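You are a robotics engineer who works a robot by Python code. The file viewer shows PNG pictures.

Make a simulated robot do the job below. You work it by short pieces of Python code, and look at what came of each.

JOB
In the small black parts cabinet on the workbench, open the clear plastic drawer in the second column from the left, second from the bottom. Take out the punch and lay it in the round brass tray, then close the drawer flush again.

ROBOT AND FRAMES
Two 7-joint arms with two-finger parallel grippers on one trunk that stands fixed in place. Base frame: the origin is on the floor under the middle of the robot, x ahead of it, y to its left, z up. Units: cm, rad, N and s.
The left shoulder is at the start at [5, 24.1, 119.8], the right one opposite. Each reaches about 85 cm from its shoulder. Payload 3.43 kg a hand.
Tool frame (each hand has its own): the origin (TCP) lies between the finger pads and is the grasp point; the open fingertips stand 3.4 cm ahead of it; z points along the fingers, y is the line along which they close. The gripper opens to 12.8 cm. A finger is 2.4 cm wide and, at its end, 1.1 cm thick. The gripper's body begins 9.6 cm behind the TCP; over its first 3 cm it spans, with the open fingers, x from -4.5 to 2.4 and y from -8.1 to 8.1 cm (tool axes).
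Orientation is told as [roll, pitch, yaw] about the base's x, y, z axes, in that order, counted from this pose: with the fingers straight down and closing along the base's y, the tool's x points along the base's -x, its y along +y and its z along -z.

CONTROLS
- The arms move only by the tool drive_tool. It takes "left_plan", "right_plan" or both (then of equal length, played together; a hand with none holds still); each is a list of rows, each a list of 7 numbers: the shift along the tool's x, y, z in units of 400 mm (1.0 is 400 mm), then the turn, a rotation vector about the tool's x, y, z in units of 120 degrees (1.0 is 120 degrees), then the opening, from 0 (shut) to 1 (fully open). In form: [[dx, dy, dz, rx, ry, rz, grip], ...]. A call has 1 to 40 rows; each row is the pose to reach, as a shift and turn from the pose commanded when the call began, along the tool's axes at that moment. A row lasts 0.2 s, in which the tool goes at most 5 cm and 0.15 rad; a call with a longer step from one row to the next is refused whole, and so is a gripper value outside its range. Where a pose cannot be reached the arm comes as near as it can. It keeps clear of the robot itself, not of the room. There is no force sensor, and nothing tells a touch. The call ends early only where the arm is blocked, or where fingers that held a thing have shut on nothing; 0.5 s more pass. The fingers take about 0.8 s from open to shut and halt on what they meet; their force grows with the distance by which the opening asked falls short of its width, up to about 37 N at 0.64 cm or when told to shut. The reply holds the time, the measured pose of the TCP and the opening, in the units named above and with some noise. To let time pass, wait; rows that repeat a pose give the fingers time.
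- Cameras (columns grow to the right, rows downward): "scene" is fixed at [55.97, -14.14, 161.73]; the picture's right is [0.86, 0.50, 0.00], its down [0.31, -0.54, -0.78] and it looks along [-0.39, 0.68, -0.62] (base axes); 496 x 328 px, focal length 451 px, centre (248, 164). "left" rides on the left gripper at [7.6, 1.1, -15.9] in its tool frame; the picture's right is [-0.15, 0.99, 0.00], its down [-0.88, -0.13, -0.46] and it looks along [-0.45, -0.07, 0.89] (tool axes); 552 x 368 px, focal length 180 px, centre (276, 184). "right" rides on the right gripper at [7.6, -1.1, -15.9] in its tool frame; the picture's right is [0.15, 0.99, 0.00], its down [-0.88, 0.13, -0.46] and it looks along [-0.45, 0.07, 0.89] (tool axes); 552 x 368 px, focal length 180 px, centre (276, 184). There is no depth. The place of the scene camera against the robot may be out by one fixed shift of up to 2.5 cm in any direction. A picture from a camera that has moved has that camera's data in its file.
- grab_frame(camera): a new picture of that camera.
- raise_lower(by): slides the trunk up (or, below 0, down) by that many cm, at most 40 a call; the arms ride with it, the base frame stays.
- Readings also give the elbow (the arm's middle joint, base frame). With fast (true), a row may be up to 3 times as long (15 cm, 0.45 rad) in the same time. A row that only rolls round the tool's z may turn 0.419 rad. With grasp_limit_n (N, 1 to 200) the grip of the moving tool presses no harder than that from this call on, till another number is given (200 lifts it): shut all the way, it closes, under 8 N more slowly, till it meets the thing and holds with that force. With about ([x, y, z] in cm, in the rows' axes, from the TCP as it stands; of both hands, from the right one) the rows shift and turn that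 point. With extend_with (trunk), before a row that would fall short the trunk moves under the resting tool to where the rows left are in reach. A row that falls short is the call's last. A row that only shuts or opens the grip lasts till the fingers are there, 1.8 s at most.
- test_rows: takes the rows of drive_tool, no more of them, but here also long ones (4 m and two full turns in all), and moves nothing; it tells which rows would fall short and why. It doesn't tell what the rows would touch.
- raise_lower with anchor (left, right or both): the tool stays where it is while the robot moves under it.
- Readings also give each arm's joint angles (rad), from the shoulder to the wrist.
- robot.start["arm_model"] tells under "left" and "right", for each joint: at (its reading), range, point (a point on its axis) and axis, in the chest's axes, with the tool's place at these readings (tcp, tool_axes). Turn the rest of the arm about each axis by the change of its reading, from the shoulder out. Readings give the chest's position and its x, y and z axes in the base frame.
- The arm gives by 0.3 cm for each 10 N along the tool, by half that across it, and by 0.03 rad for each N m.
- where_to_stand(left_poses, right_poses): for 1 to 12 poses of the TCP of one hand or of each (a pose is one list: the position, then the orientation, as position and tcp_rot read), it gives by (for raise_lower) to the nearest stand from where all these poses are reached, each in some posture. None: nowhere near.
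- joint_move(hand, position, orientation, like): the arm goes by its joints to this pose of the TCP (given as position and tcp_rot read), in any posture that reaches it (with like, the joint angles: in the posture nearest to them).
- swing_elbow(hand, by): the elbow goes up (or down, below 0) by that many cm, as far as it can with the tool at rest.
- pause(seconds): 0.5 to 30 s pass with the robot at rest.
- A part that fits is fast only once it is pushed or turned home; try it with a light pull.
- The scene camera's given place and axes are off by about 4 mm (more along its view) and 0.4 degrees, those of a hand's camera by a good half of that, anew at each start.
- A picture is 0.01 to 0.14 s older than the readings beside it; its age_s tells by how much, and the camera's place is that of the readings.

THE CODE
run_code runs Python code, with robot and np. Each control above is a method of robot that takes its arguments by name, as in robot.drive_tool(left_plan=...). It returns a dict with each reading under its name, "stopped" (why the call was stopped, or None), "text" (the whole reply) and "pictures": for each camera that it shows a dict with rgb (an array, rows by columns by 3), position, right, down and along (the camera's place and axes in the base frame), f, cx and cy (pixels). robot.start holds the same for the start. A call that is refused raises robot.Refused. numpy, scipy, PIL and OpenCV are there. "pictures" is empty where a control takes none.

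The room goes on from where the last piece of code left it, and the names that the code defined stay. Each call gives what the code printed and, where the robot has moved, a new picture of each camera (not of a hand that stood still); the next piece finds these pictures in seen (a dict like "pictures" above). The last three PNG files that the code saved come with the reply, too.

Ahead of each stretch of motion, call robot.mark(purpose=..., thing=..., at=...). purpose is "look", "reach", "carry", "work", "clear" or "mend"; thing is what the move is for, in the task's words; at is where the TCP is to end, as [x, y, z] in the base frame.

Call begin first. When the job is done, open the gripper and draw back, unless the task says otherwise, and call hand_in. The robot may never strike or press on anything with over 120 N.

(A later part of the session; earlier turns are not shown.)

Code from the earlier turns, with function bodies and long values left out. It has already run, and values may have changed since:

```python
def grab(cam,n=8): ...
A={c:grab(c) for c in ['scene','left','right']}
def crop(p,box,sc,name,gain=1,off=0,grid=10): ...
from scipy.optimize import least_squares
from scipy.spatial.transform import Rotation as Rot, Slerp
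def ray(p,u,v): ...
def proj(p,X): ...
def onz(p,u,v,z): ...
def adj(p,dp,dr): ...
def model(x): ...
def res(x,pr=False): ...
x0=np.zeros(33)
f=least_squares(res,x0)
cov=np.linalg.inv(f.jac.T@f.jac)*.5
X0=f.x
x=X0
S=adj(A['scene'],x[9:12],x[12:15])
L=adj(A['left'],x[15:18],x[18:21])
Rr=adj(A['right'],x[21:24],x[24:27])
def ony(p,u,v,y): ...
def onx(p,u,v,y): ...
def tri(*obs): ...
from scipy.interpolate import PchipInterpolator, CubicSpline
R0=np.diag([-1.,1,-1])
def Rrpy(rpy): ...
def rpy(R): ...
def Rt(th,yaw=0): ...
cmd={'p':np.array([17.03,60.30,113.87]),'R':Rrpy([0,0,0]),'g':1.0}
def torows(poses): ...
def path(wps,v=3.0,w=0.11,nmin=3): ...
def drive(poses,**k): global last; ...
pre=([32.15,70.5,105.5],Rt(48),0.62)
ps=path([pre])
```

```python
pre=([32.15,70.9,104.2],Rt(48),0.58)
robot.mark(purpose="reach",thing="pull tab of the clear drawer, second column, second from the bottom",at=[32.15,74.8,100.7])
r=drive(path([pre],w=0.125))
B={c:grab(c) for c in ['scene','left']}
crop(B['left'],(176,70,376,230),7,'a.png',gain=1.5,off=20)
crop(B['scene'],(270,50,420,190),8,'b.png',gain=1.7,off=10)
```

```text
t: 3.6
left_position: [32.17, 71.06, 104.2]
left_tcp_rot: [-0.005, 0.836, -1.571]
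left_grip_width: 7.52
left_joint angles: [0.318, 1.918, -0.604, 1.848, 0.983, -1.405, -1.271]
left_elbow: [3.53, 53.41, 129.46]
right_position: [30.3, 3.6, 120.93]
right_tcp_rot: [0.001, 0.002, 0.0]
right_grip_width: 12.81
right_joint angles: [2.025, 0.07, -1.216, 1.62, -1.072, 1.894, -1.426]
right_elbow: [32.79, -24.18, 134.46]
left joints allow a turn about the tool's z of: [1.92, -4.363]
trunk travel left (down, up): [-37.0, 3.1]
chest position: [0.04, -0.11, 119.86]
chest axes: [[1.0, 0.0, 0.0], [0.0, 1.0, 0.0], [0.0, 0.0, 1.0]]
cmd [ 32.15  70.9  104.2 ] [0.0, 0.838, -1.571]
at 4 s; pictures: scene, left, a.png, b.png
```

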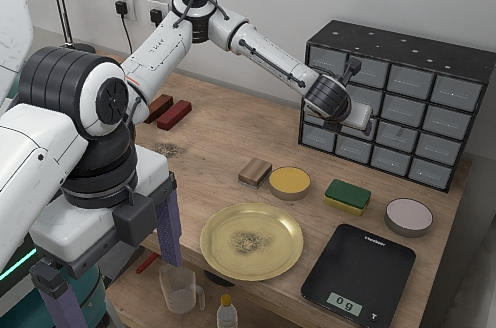

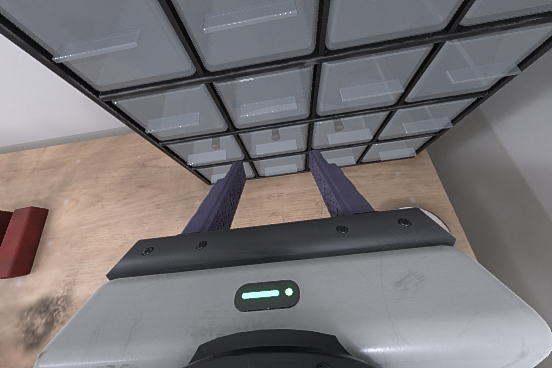

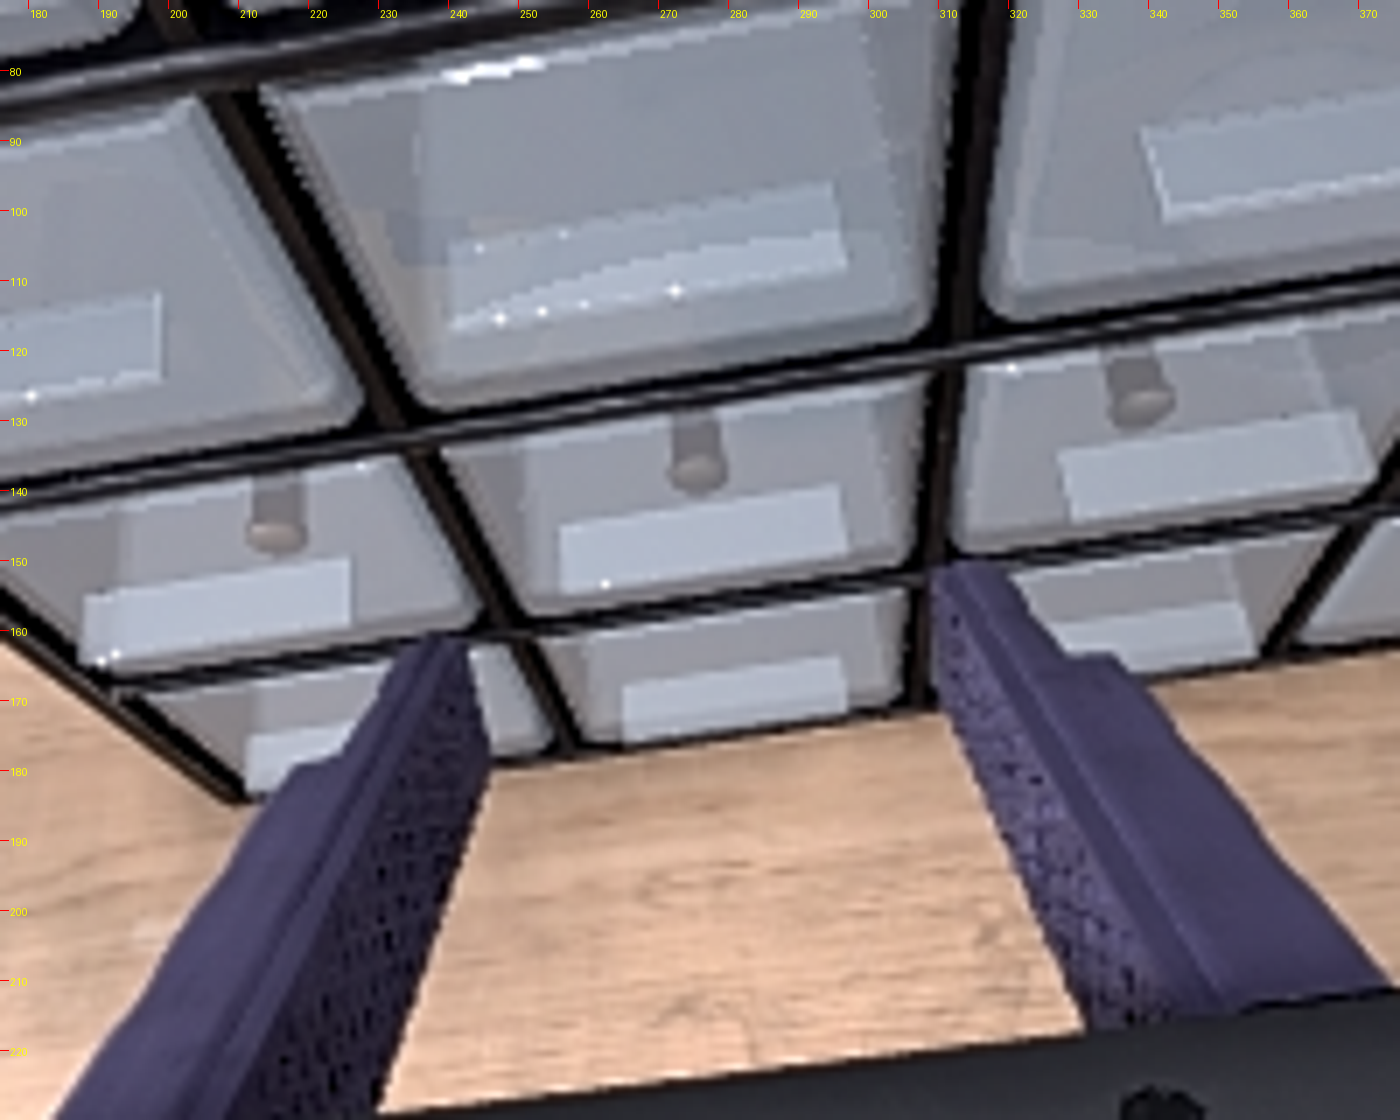

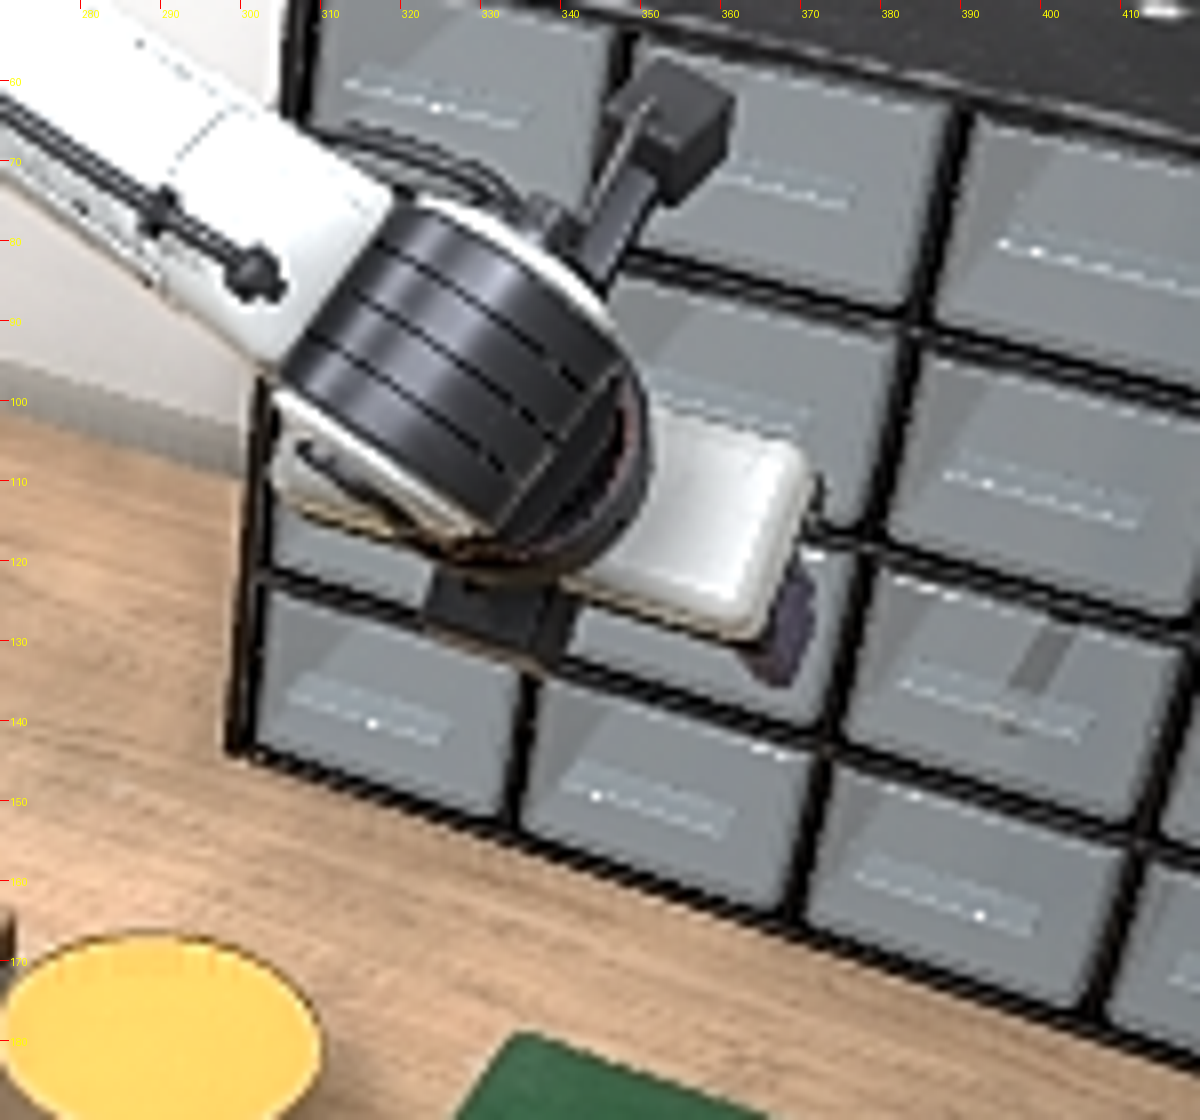

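```python
def toolpose(r): return np.array(r['left_position']),Rrpy(r['left_tcp_rot'])
pB,RB=toolpose(last); pA,RA=toolpose(robot.start)
for cam,(p,R),w in [(A['left'],(pA,RA),12.82),(B['left'],(pB,RB),7.52)]:
    print(R.T@(cam['position']-p))
    for xx in [1.2,-1.2]:
        print([proj(cam,p+R@np.array([xx,s*w/2,3.4])) for s in (-1,1)])
b7=lambda a,b:(176+a/7,70+b/7)
def res2(x,pr=False):
    C,G,W,H,D=model(x)
    S=adj(A['scene'],x[9:12],x[12:15]);L=adj(A['left'],RA@x[15:18],RA@x[18:21]);R=adj(A['right'],x[21:24],x[24:27])
    L2=adj(B['left'],RB@x[15:18]+x[37:40],RB@x[18:21]+x[40:43])
    Y=x[27:30];K=x[30:33]; tw,td,tz,ty=x[33:37]
    T=lambda i,j,s,fr:G(i+.5,j)+np.array([s*tw/2,ty-td*fr,tz])
    obs=[(S,C(0,0,0),(298.1,144.3)),(S,C(0,0,H),(306.3,42)),(S,C(0,D,H),(332.5,19.5)),(S,C(W,0,H),(488.5,83.3)),(S,C(W,0,0),(447.7,193.7)),
     (S,Y,(289.7,180)),(S,K,(409.3,213.7)),
     (S,G(1,2),(339.8,107.3)),(S,G(1,1),(336.6,132)),(S,G(2,2),(378.3,118)),(S,G(2,1),(373.1,143.3)),(S,G(2,3),(384,91.5)),(S,G(3,1),(412.2,155.2)),(S,G(1,3),(343.9,81.3)),
     (L,C(0,0,0),(356,117)),(L,C(0,0,H),(511,164.5)),(L,C(0,D,0),(432,105.5)),(L,Y,(283,155.7)),
     (R,C(W,0,0),(472,235)),(R,Y,(504.6,132.6)),(R,K,(450.4,221.8)),(R,G(3,1),(520,228)),(R,G(2,1),(547,199)),
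     (L2,G(1,2),b7(408,432)),(L2,G(2,2),b7(952,355)),(L2,G(1,1),b7(515,628)),(L2,G(2,1),b7(927,572)),(L2,C(0,0,0),b7(232,806)),
     (L2,T(1,1,-1,0),b7(558,524)),(L2,T(1,1,1,0),b7(838,485)),(L2,T(1,1,-1,1),b7(560,594)),(L2,T(1,1,1,1),b7(849,553)),
     (L2,T(1,2,-1,0),b7(448,240)),(L2,T(1,2,1,0),b7(833,182)),(L2,T(1,2,-1,1),b7(448,335)),(L2,T(1,2,1,1),b7(848,270)),
     (L2,T(0,1,-1,0),b7(85,595)),(L2,T(0,1,1,0),b7(352,558)),(L2,T(0,1,-1,1),b7(76,667)),(L2,T(0,1,1,1),b7(353,626)),
     (L2,T(2,1,-1,0),b7(1058,452)),(L2,T(2,1,1,0),b7(1350,410)),(L2,T(2,1,-1,1),b7(1073,520)),(L2,T(2,1,1,1),b7(1374,477)),
     (L,T(0,3,-1,0),(462,180)),(L,T(0,3,-1,1),(444,182.5)),(L,T(0,2,-1,0),(411.3,156)),(L,T(0,2,-1,1),(399,157.5)),(L,T(0,1,-1,0),(382.5,142.5)),(L,T(0,1,-1,1),(372.5,143.3)),
     (S,T(1,1,-1,1),(343.8,123.8)),(S,T(1,1,1,1),(365,130.5))]
    r=[proj(c,X)-np.array(uv) for c,X,uv in obs]
    if pr: print(np.round(r,1).tolist()); print('tab',T(1,1,0,0),T(1,1,0,1), 'grid',G(1,1),G(2,2))
    return np.concatenate(r+[x[9:12]/1.5*.6,x[12:15]/0.007*.6,x[15:18]/.2*.6,x[18:21]/.004*.6,x[21:24]/.2*.6,x[24:27]/.004*.6,x[37:40]/.08*.6,x[40:43]/.002*.6])
x0=np.concatenate([X0,[5.3,1.7,4,0],np.zeros(6)]); x0[15:21]=0
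f=least_squares(res2,x0); res2(f.x,True); print(np.round(f.x,3).tolist()); X1=f.x
crop(B['left'],(226,135,336,195),13,'a.png',gain=2,off=10,grid=5)
```

```text
[  7.56   1.09 -16.2 ]
[array([219.94, 163.92]), array([331.57, 148.09])]
[array([225.57, 182.26]), array([331.71, 167.96])]
[  7.5    1.07 -16.04]
[array([241.76, 160.48]), array([307.8 , 151.06])]
[array([246.4 , 179.27]), array([309.15, 170.77])]
[[-0.0, -0.3], [0.3, 0.2], [-0.0, 0.5], [0.4, 0.2], [0.4, -0.7], [-0.3, 0.0], [-0.0, 0.1], [0.0, 0.5], [-0.4, 0.3], [-0.1, 0.6], [-0.1, 0.2], [0.0, -0.1], [0.1, 0.3], [-0.2, -0.2], [0.7, -0.0], [0.6, 0.4], [0.1, -0.2], [0.2, 0.3], [0.6, 0.3], [-0.1, -0.1], [0.1, 0.0], [-0.4, -0.9], [-0.1, 0.3], [0.1, 1.1], [0.2, 0.1], [-0.6, 0.7], [0.1, 0.1], [0.1, -0.8], [-0.1, 0.1], [-0.1, -0.2], [0.3, 0.3], [-0.0, 0.3], [-0.2, 0.2], [0.0, -0.6], [0.2, -0.5], [0.2, -0.3], [0.1, -0.0], [-0.1, -0.3], [0.5, -0.2], [-0.3, 0.1], [-0.5, -0.2], [-0.0, -0.4], [-0.2, 0.3], [0.1, 0.2], [-0.6, -0.1], [0.1, -0.5], [-0.3, -0.0], [-0.4, 0.2], [-0.4, -0.2], [-0.1, 0.4], [-0.3, -0.5], [0.2, -0.8]]
tab [32.24 78.22 99.62] [32.24 76.61 99.62] grid [27.38 78.59 95.  ] [ 37.11  78.61 102.36]
[17.117, 78.57, 87.527, 0.002, 39.978, 29.669, 16.131, 0.542, 0.119, 0.33, -1.24, -0.59, -0.004, -0.0, 0.002, -0.053, -0.085, -0.09, -0.002, -0.001, 0.0, -0.092, -0.011, -0.147, -0.004, 0.002, 0.004, 22.928, 61.125, 89.857, 51.074, 63.826, 90.206, 5.531, 1.613, 4.617, -0.376, -0.004, 0.015, -0.002, -0.0, -0.0, 0.0]
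at 4 s; pictures: a.png
```

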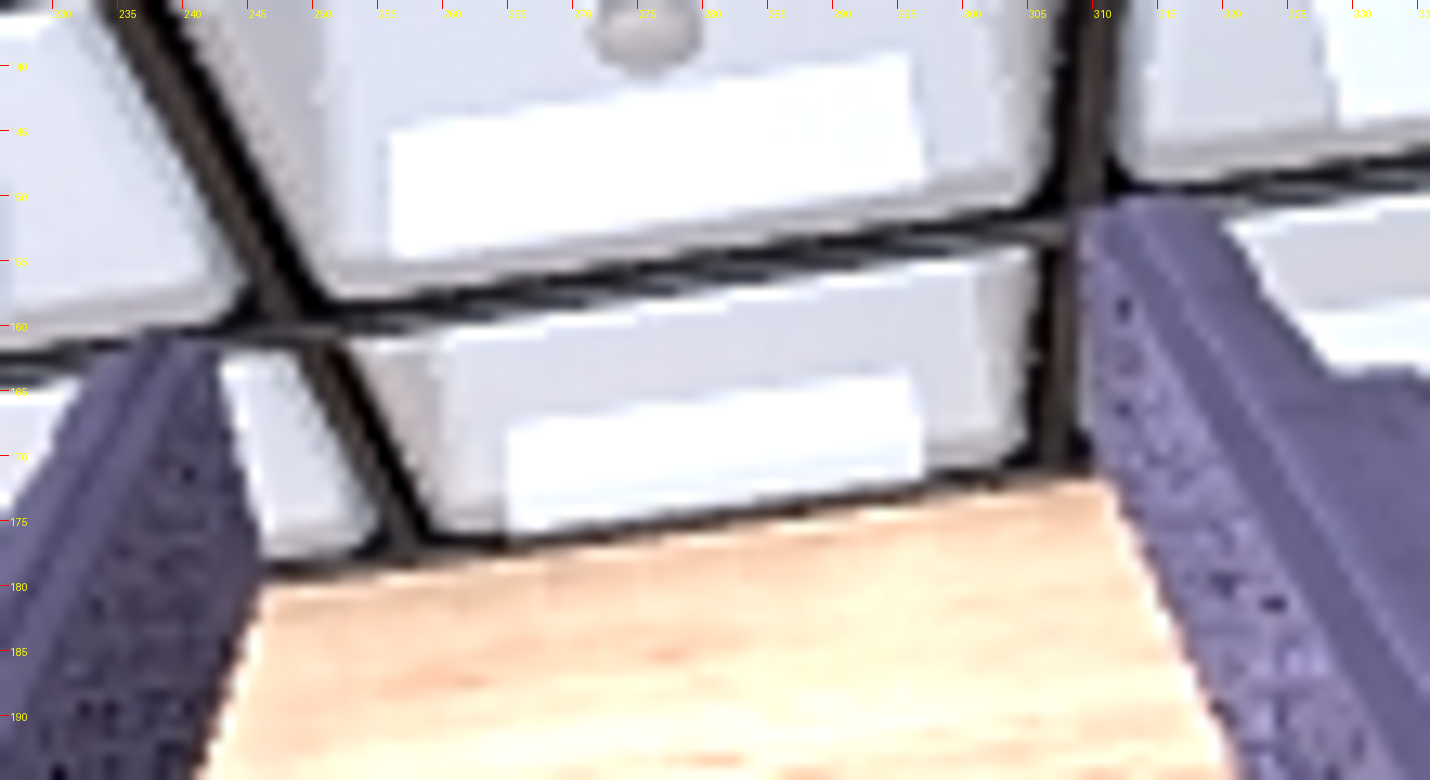

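```python
robot.mark(purpose="reach",thing="pull tab of the clear drawer, second column, second from the bottom",at=[32.21,74.55,100.8])
r=drive(path([([32.21,74.55,100.8],Rt(48),0.54)],v=2))
Cc={c:grab(c) for c in ['scene','left']}
crop(Cc['left'],(206,100,346,210),10,'a.png',gain=1.5,off=20,grid=5)
p,R=toolpose(last); print(R.T@(Cc['left']['position']-p), R.T@(Cc['left']['position']-cmd['p']))
print([proj(Cc['left'],[32.24+s*2.76,y,99.6]) for s in (-1,1) for y in (78.22,76.61)])
```

```text
t: 5.2
left_position: [32.17, 74.61, 100.76]
left_tcp_rot: [-0.005, 0.834, -1.57]
left_grip_width: 6.92
left_joint angles: [0.284, 1.857, -0.658, 1.716, 0.93, -1.295, -1.3]
left_elbow: [4.34, 54.27, 127.61]
right_position: [30.31, 3.6, 120.93]
right_tcp_rot: [0.001, 0.002, 0.0]
right_grip_width: 12.81
right_joint angles: [2.025, 0.07, -1.216, 1.62, -1.072, 1.894, -1.426]
right_elbow: [32.79, -24.18, 134.46]
left joints allow a turn about the tool's z of: [2.094, -4.363]
trunk travel left (down, up): [-37.0, 3.1]
chest position: [0.04, -0.11, 119.86]
chest axes: [[1.0, 0.0, 0.0], [0.0, 1.0, 0.0], [0.0, 0.0, 1.0]]
cmd [ 32.21  74.55 100.8 ] [0.0, 0.838, -1.571]
[  7.71   1.26 -15.99] [  7.72   1.23 -15.92]
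[array([249.26, 158.  ]), array([249.88, 170.83]), array([297.85, 151.15]), array([299.91, 164.03])]
at 5 s; pictures: scene, left, a.png
```

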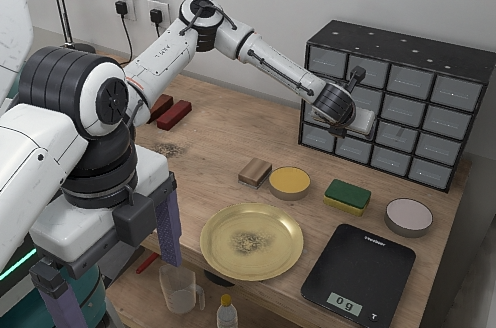

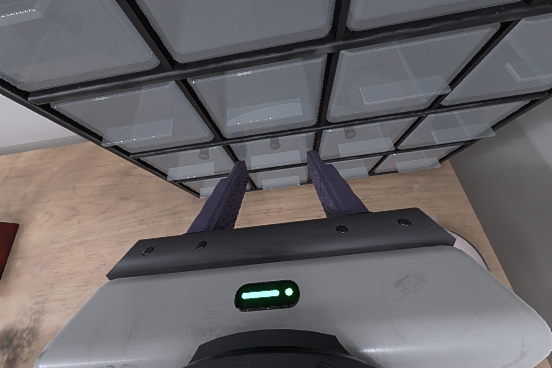

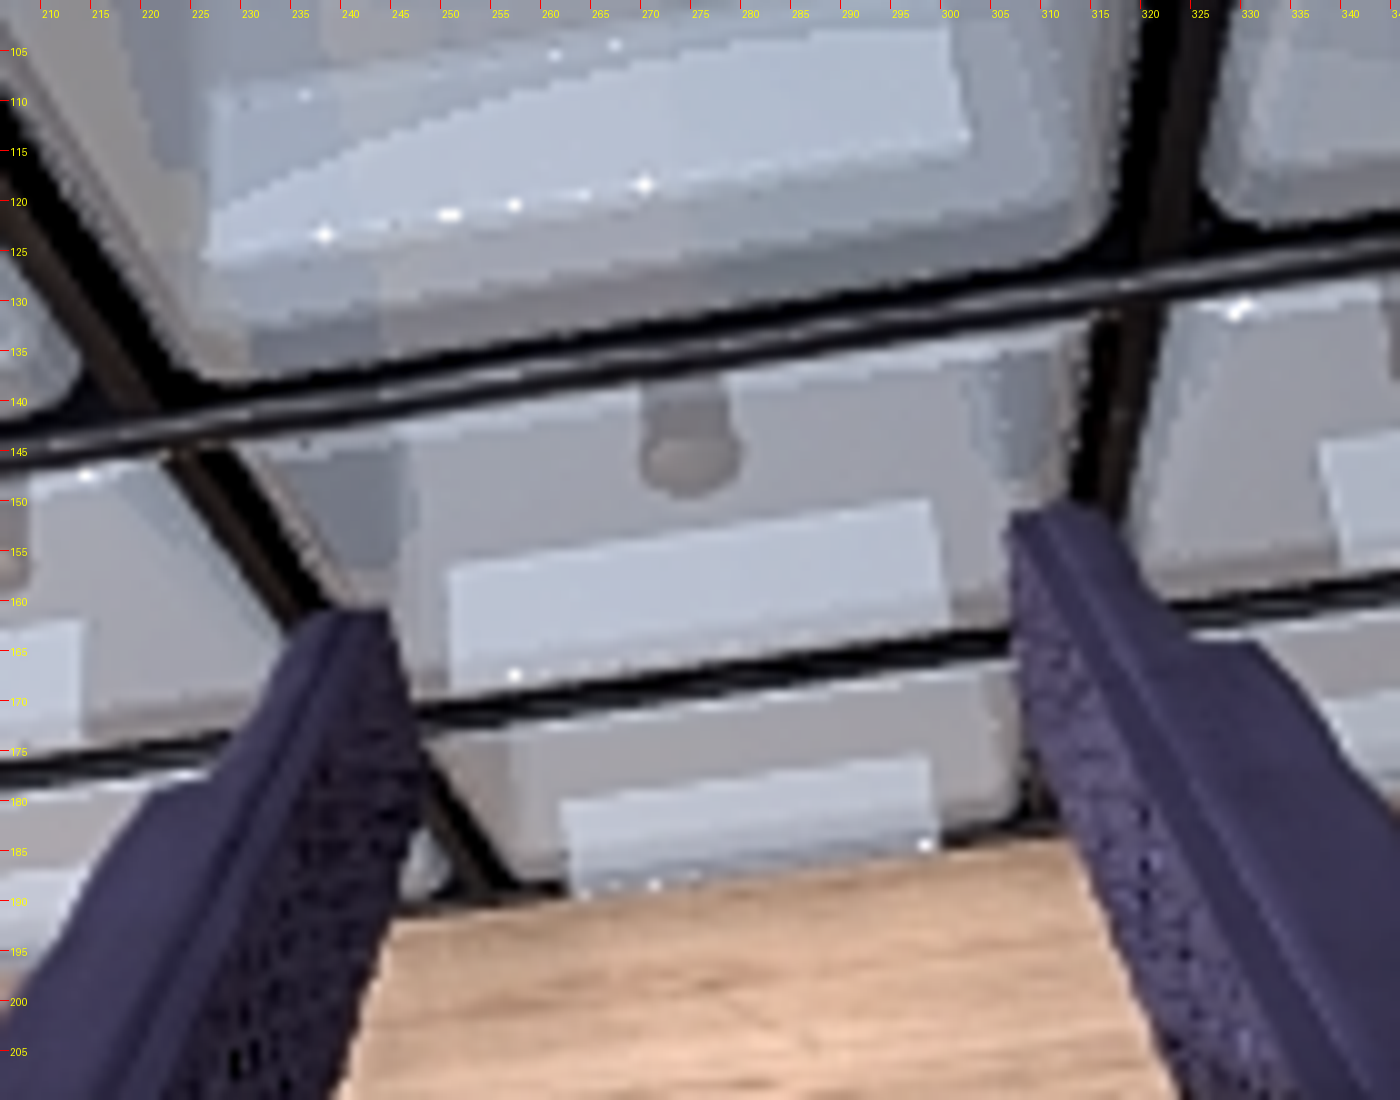

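```python
def grab(cam,n=8):
    ps=[robot.grab_frame(camera=cam)['pictures'][cam] for i in range(n)]
    p=dict(ps[-1])
    for k in ['rgb','position','right','down','along']: p[k]=np.mean([np.asarray(q[k]).astype(float) for q in ps],0)
    return p
Cc['left']=grab('left'); print(cmd['R'].T@(Cc['left']['position']-cmd['p']))
r=drive([(cmd['p'],cmd['R'],0.33)],grasp_limit_n=16)
Dd={c:grab(c) for c in ['scene','left']}
crop(Dd['left'],(206,100,346,210),8,'a.png',gain=1.5,off=20,grid=5)
```

```text
[  7.78   1.31 -15.89]
t: 6.4
left_position: [32.13, 74.59, 100.76]
left_tcp_rot: [-0.003, 0.838, -1.569]
left_grip_width: 5.56
left_joint angles: [0.284, 1.859, -0.66, 1.719, 0.927, -1.295, -1.293]
left_elbow: [4.34, 54.27, 127.61]
right_position: [30.32, 3.6, 120.92]
right_tcp_rot: [0.001, 0.002, 0.0]
right_grip_width: 12.81
right_joint angles: [2.025, 0.07, -1.216, 1.62, -1.072, 1.894, -1.426]
right_elbow: [32.79, -24.18, 134.46]
left joints allow a turn about the tool's z of: [2.094, -4.363]
trunk travel left (down, up): [-37.0, 3.1]
chest position: [0.06, -0.11, 119.86]
chest axes: [[1.0, 0.0, -0.0002], [0.0, 1.0, 0.0], [0.0002, 0.0, 1.0]]
cmd [ 32.21  74.55 100.8 ] [0.0, 0.838, -1.571]
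at 6 s; pictures: scene, left, a.png
```

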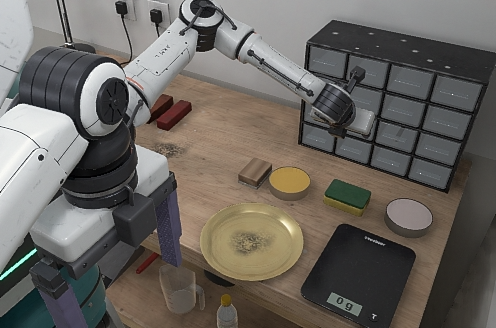

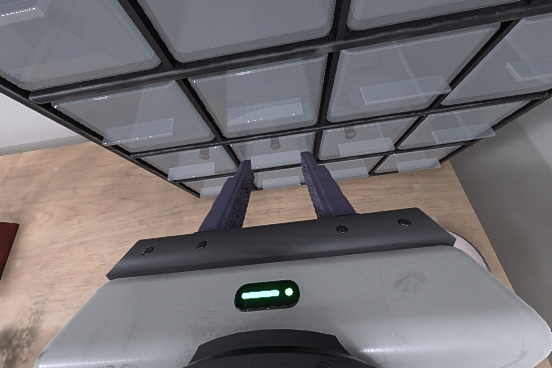

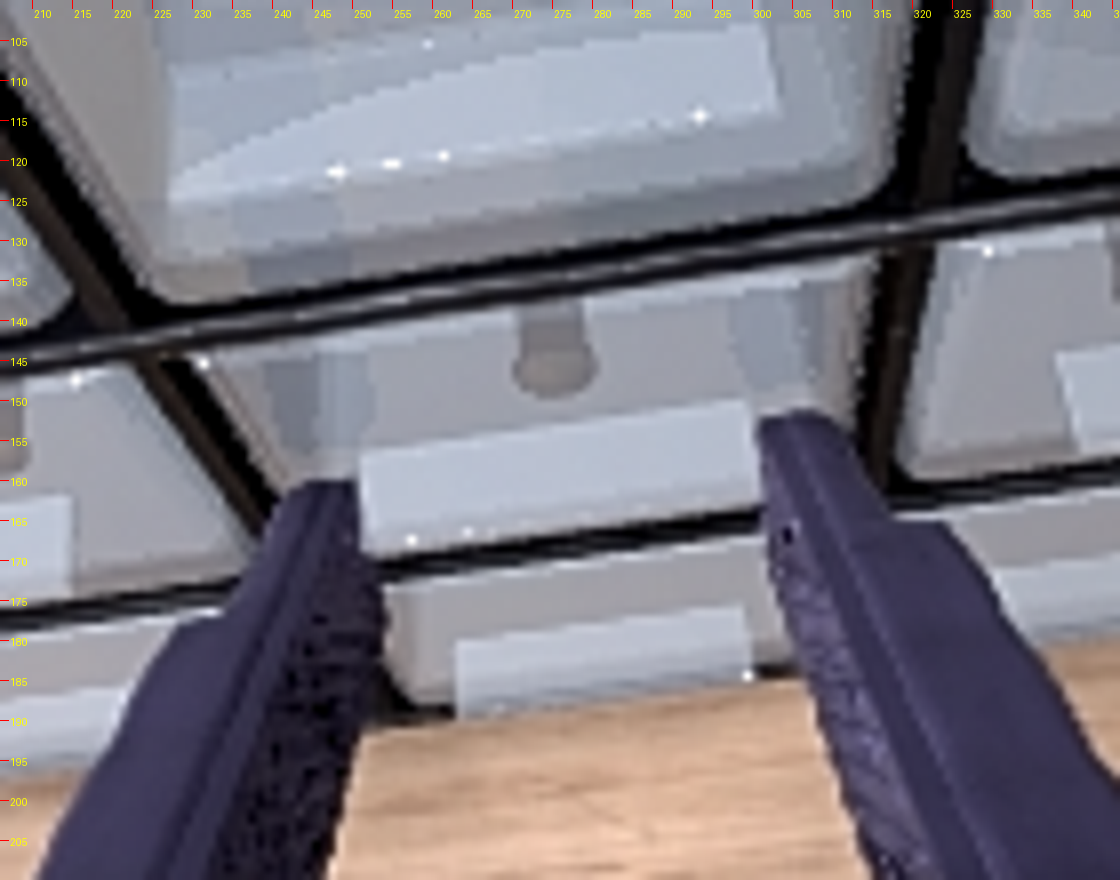

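```python
robot.mark(purpose="work",thing="clear plastic drawer (pull open)",at=[32.21,64.75,100.8])
r=drive(path([([32.21,64.75,100.8],Rt(48),0.33)],v=1.2))
E={c:grab(c) for c in ['scene','left','right']}
crop(E['left'],(196,60,356,200),9,'a.png',gain=1.4,off=10,grid=5)
crop(E['scene'],(270,70,420,200),8,'b.png',gain=1.7,off=10)
crop(E['right'],(452,90,552,250),7,'c.png',gain=1.5,off=10)
```

```text
t: 8.9
left_position: [32.18, 64.93, 100.91]
left_tcp_rot: [0.003, 0.84, -1.566]
left_grip_width: 5.56
left_joint angles: [0.271, 1.822, -0.557, 2.018, 0.897, -1.567, -1.093]
left_elbow: [4.71, 54.21, 126.86]
right_position: [30.27, 3.61, 120.94]
right_tcp_rot: [0.001, 0.002, 0.0]
right_grip_width: 12.81
right_joint angles: [2.025, 0.07, -1.216, 1.62, -1.072, 1.894, -1.426]
right_elbow: [32.79, -24.18, 134.46]
left joints allow a turn about the tool's z of: [2.269, -4.189]
trunk travel left (down, up): [-37.0, 3.1]
chest position: [0.01, -0.11, 119.87]
chest axes: [[1.0, 0.0, 0.0003], [0.0, 1.0, 0.0], [-0.0003, 0.0, 1.0]]
cmd [ 32.21  64.75 100.8 ] [0.0, 0.838, -1.571]
at 9 s; pictures: scene, left, a.png, b.png, c.png
```

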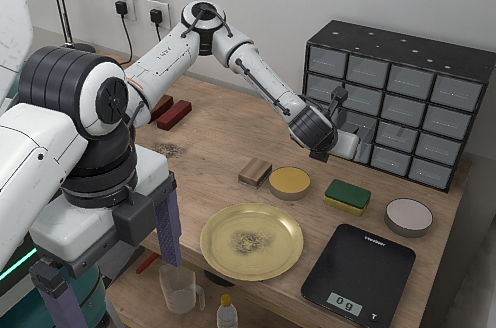

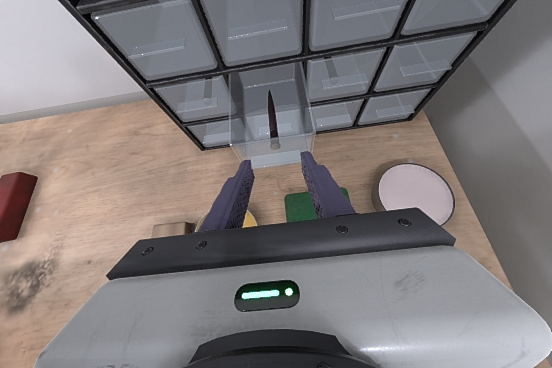

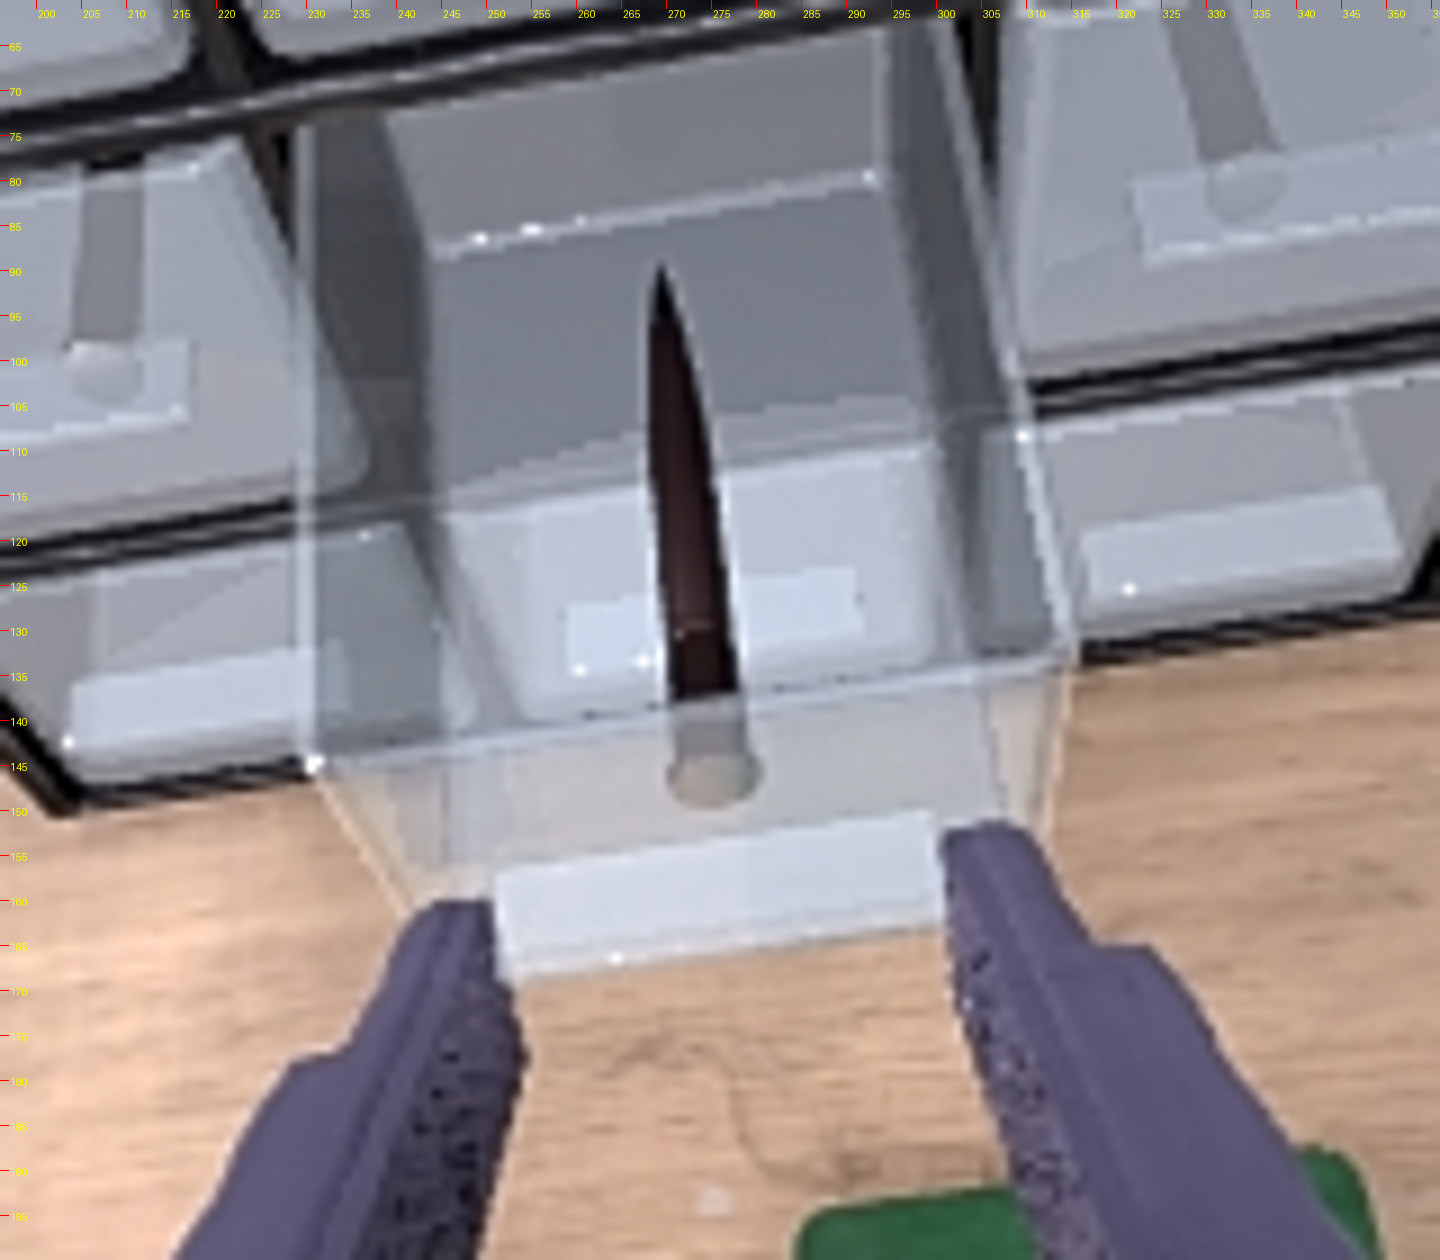

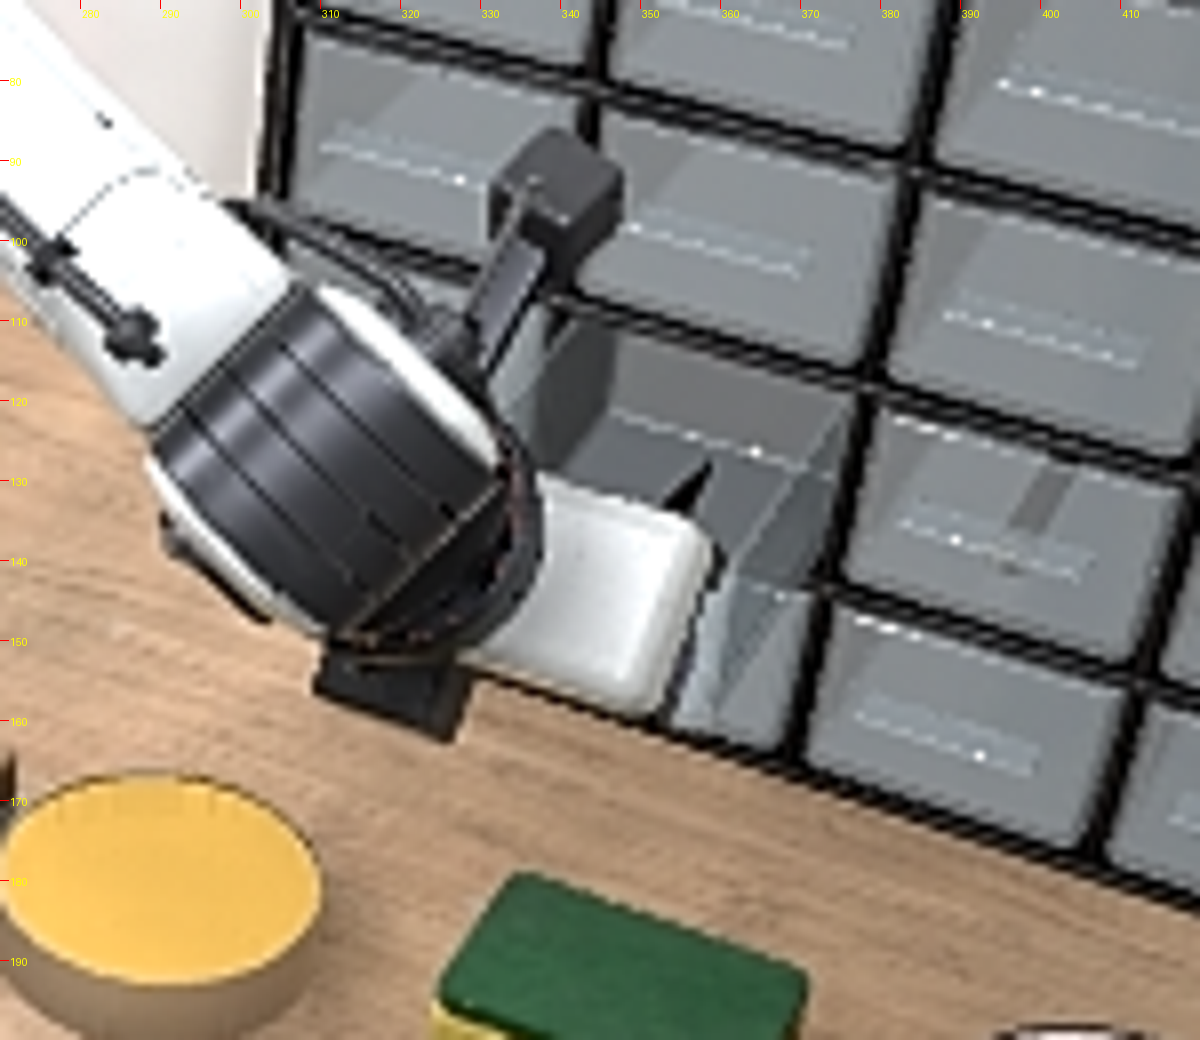

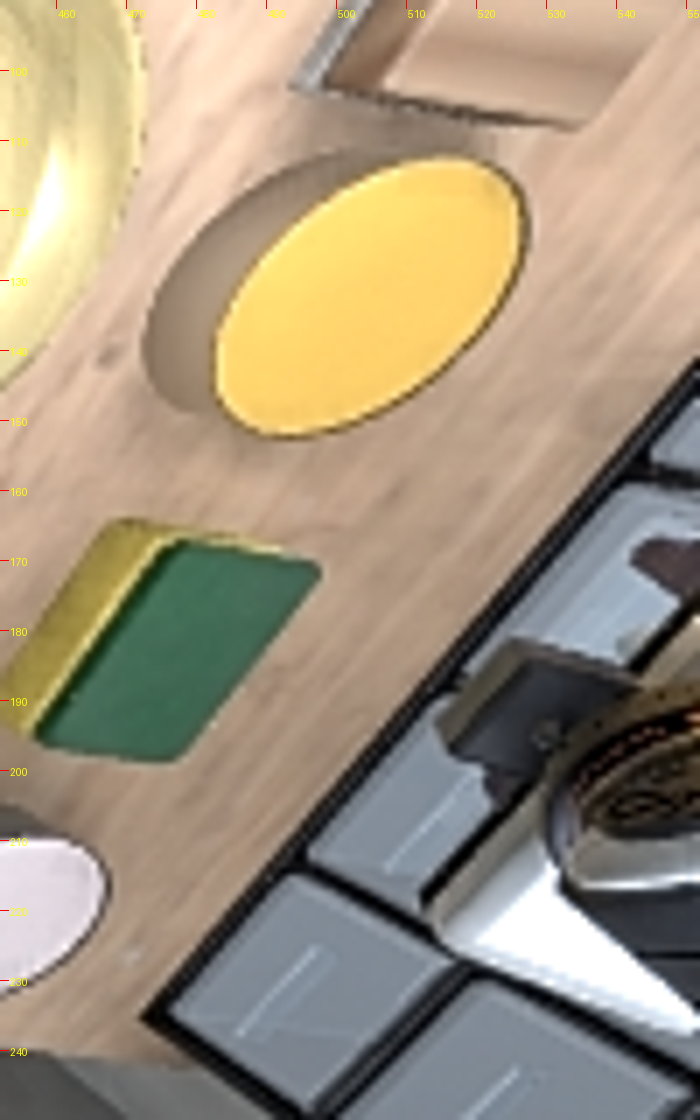

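```python
x=X1
def LC(cam,R=None):
    R=cmd['R'] if R is None else R
    return adj(cam,R@x[15:18],R@x[18:21])
S=adj(A['scene'],x[9:12],x[12:15]); Rr=adj(A['right'],x[21:24],x[24:27])
LE=LC(E['left']); LD=LC(Dd['left']); LB=LC(B['left']); LA=LC(A['left'],RA)
e9=lambda a,b:(196+a/9,60+b/9); s8=lambda a,b:(270+a/8,70+b/8)
print('pull',LE['position']-LD['position'])
print('tip',tri((LE,*e9(660,258)),(S,*s8(713,458))))
print('col3 head',tri((LE,*e9(1246,190)),(LB,*b7(1141,402)),(S,396.2,139.8),(Rr,547,218.5)))
print('col1 head',tri((LE,*e9(105,372)),(LB,*b7(276,533)),(S,323,117.8),(LA,388,151)))
for z in [96,96.4,96.8]:
    print(z,'tip',onz(LE,*e9(660,258),z),'head',onz(LE,*e9(715,775),z),'headend',onz(LE,*e9(715,808),z),'sides',onz(LE,*e9(663,630),z),onz(LE,*e9(733,620),z),'head sides',onz(LE,*e9(668,778),z),onz(LE,*e9(763,768),z))
print('back floor edge',tri((LE,*e9(432,252)),(S,*s8(612,410))), onz(LE,*e9(660,215),95.8))
print('front top',[ony(LE,*e9(*q),78.22-9.7) for q in [(300,772),(1076,655)]])
print('side top at frame',[ony(LE,*e9(*q),78.6) for q in [(303,128),(935,27)]])
print('grid check',proj(LE,[27.38,78.59,102.36]),proj(LE,[17.117, 78.57, 87.527]),e9(60,818))
```

```text
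pull [-0.1  -9.79 -0.19]
tip (array([32.18, 82.1 , 96.24]), [array([-0.3,  0.7]), array([ 0.4, -0.3])])
col3 head (array([42.09, 81.16, 96.49]), [array([-0.4,  0.9]), array([-0.5,  0.7]), array([ 0.8, -0.4]), array([0.4, 0. ])])
col1 head (array([22.51, 81.02, 96.74]), [array([0.4, 0.5]), array([0.6, 0. ]), array([ 0. , -0.8]), array([-0.4, -0.4])])
96 tip [32.23 82.53 96.  ] head [32.19 71.76 96.  ] headend [32.14 71.18 96.  ] sides [31.62 74.58 96.  ] [32.75 74.57 96.  ] head sides [31.47 71.83 96.  ] [32.94 71.76 96.  ]
96.4 tip [32.25 82.07 96.4 ] head [32.21 71.5  96.4 ] headend [32.16 70.93 96.4 ] sides [31.65 74.27 96.4 ] [32.76 74.26 96.4 ] head sides [31.5  71.57 96.4 ] [32.94 71.5  96.4 ]
96.8 tip [32.27 81.6  96.8 ] head [32.23 71.24 96.8 ] headend [32.18 70.68 96.8 ] sides [31.68 73.95 96.8 ] [32.77 73.95 96.8 ] head sides [31.54 71.3  96.8 ] [32.95 71.24 96.8 ]
back floor edge (array([27.94, 84.42, 95.29]), [array([-0.1,  0.1]), array([ 0.1, -0. ])]) [32.31 83.8  95.8 ]
front top [array([ 27.87,  68.52, 102.23]), array([ 36.54,  68.52, 102.31])]
side top at frame [array([ 27.96,  78.6 , 102.32]), array([ 36.45,  78.6 , 102.21])]
grid check [224.86  74.74] [202.78 150.85] (202.66666666666666, 150.88888888888889)
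at 9 s; pictures: none, as the robot has not moved
```

```python
robot.mark(purpose="clear",thing="pull tab of the drawer",at=[32.21,64.75,100.8])
r=drive([(cmd['p'],cmd['R'],0.52)])
robot.mark(purpose="reach",thing="punch",at=[32.2,74.3,99.4])
ps=path([([32.2,64.2,104.6],Rt(44),0.52),([32.2,66.5,107.5],Rt(37),0.3),([32.2,70.8,105.6],Rt(30),0.23)],v=2)
for p,R,g in ps: print(p,(p+R@[1.2,0,3.4])[1:],(p+R@[-1.2,0,3.4])[1:],round(g,2))
r=drive(ps)
F={c:grab(c) for c in ['scene','left']}
crop(F['left'],(196,80,356,220),9,'a.png',gain=1.4,off=10,grid=5)
crop(F['scene'],(270,50,420,180),8,'b.png',gain=1.7,off=10)
```

```text
t: 9.8
left_position: [32.22, 64.9, 100.93]
left_tcp_rot: [0.003, 0.84, -1.566]
left_grip_width: 6.67
left_joint angles: [0.271, 1.822, -0.555, 2.018, 0.897, -1.569, -1.094]
left_elbow: [4.71, 54.21, 126.86]
right_position: [30.3, 3.6, 120.93]
right_tcp_rot: [0.001, 0.002, 0.0]
right_grip_width: 12.81
right_joint angles: [2.025, 0.07, -1.216, 1.62, -1.072, 1.894, -1.426]
right_elbow: [32.79, -24.18, 134.46]
left joints allow a turn about the tool's z of: [2.269, -4.189]
trunk travel left (down, up): [-37.0, 3.1]
chest position: [0.04, -0.11, 119.86]
chest axes: [[1.0, 0.0, 0.0], [0.0, 1.0, 0.0], [0.0, 0.0, 1.0]]
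cmd [ 32.21  64.75 100.8 ] [0.0, 0.838, -1.571]
[ 32.21  64.56 101.34] [67.88 99.93] [66.27 98.16] 0.52
[ 32.2   64.3  102.58] [ 67.59 101.12] [65.94 99.38] 0.52
[ 32.2   64.2  104.27] [ 67.44 102.69] [ 65.73 101.  ] 0.52
[ 32.2   64.69 106.  ] [ 67.85 104.25] [ 66.05 102.66] 0.46
[ 32.2   66.08 107.39] [ 69.12 105.45] [ 67.23 103.97] 0.32
[ 32.2   67.47 107.43] [ 70.4  105.33] [ 68.43 103.96] 0.27
[ 32.2   69.06 106.91] [ 71.89 104.67] [ 69.86 103.39] 0.24
[ 32.2   70.27 106.08] [ 73.04 103.77] [ 70.97 102.55] 0.23
[ 32.2  70.8 105.6] [ 73.54 103.26] [ 71.46 102.06] 0.23
t: 12.2
left_position: [32.13, 70.81, 105.74]
left_tcp_rot: [0.004, 0.527, -1.569]
left_grip_width: 3.45
left_joint angles: [0.456, 1.902, -0.569, 1.644, 1.333, -1.421, -1.609]
left_elbow: [2.71, 53.87, 128.39]
right_position: [30.3, 3.59, 120.93]
right_tcp_rot: [0.001, 0.002, 0.0]
right_grip_width: 12.81
right_joint angles: [2.025, 0.07, -1.216, 1.62, -1.072, 1.894, -1.426]
right_elbow: [32.79, -24.18, 134.46]
left joints allow a turn about the tool's z of: [1.396, -4.538]
trunk travel left (down, up): [-37.0, 3.1]
chest position: [0.03, -0.11, 119.86]
chest axes: [[1.0, 0.0, 0.0001], [0.0, 1.0, 0.0], [-0.0001, 0.0, 1.0]]
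cmd [ 32.2  70.8 105.6] [0.0, 0.524, -1.571]
at 12 s; pictures: scene, left, a.png, b.png
```

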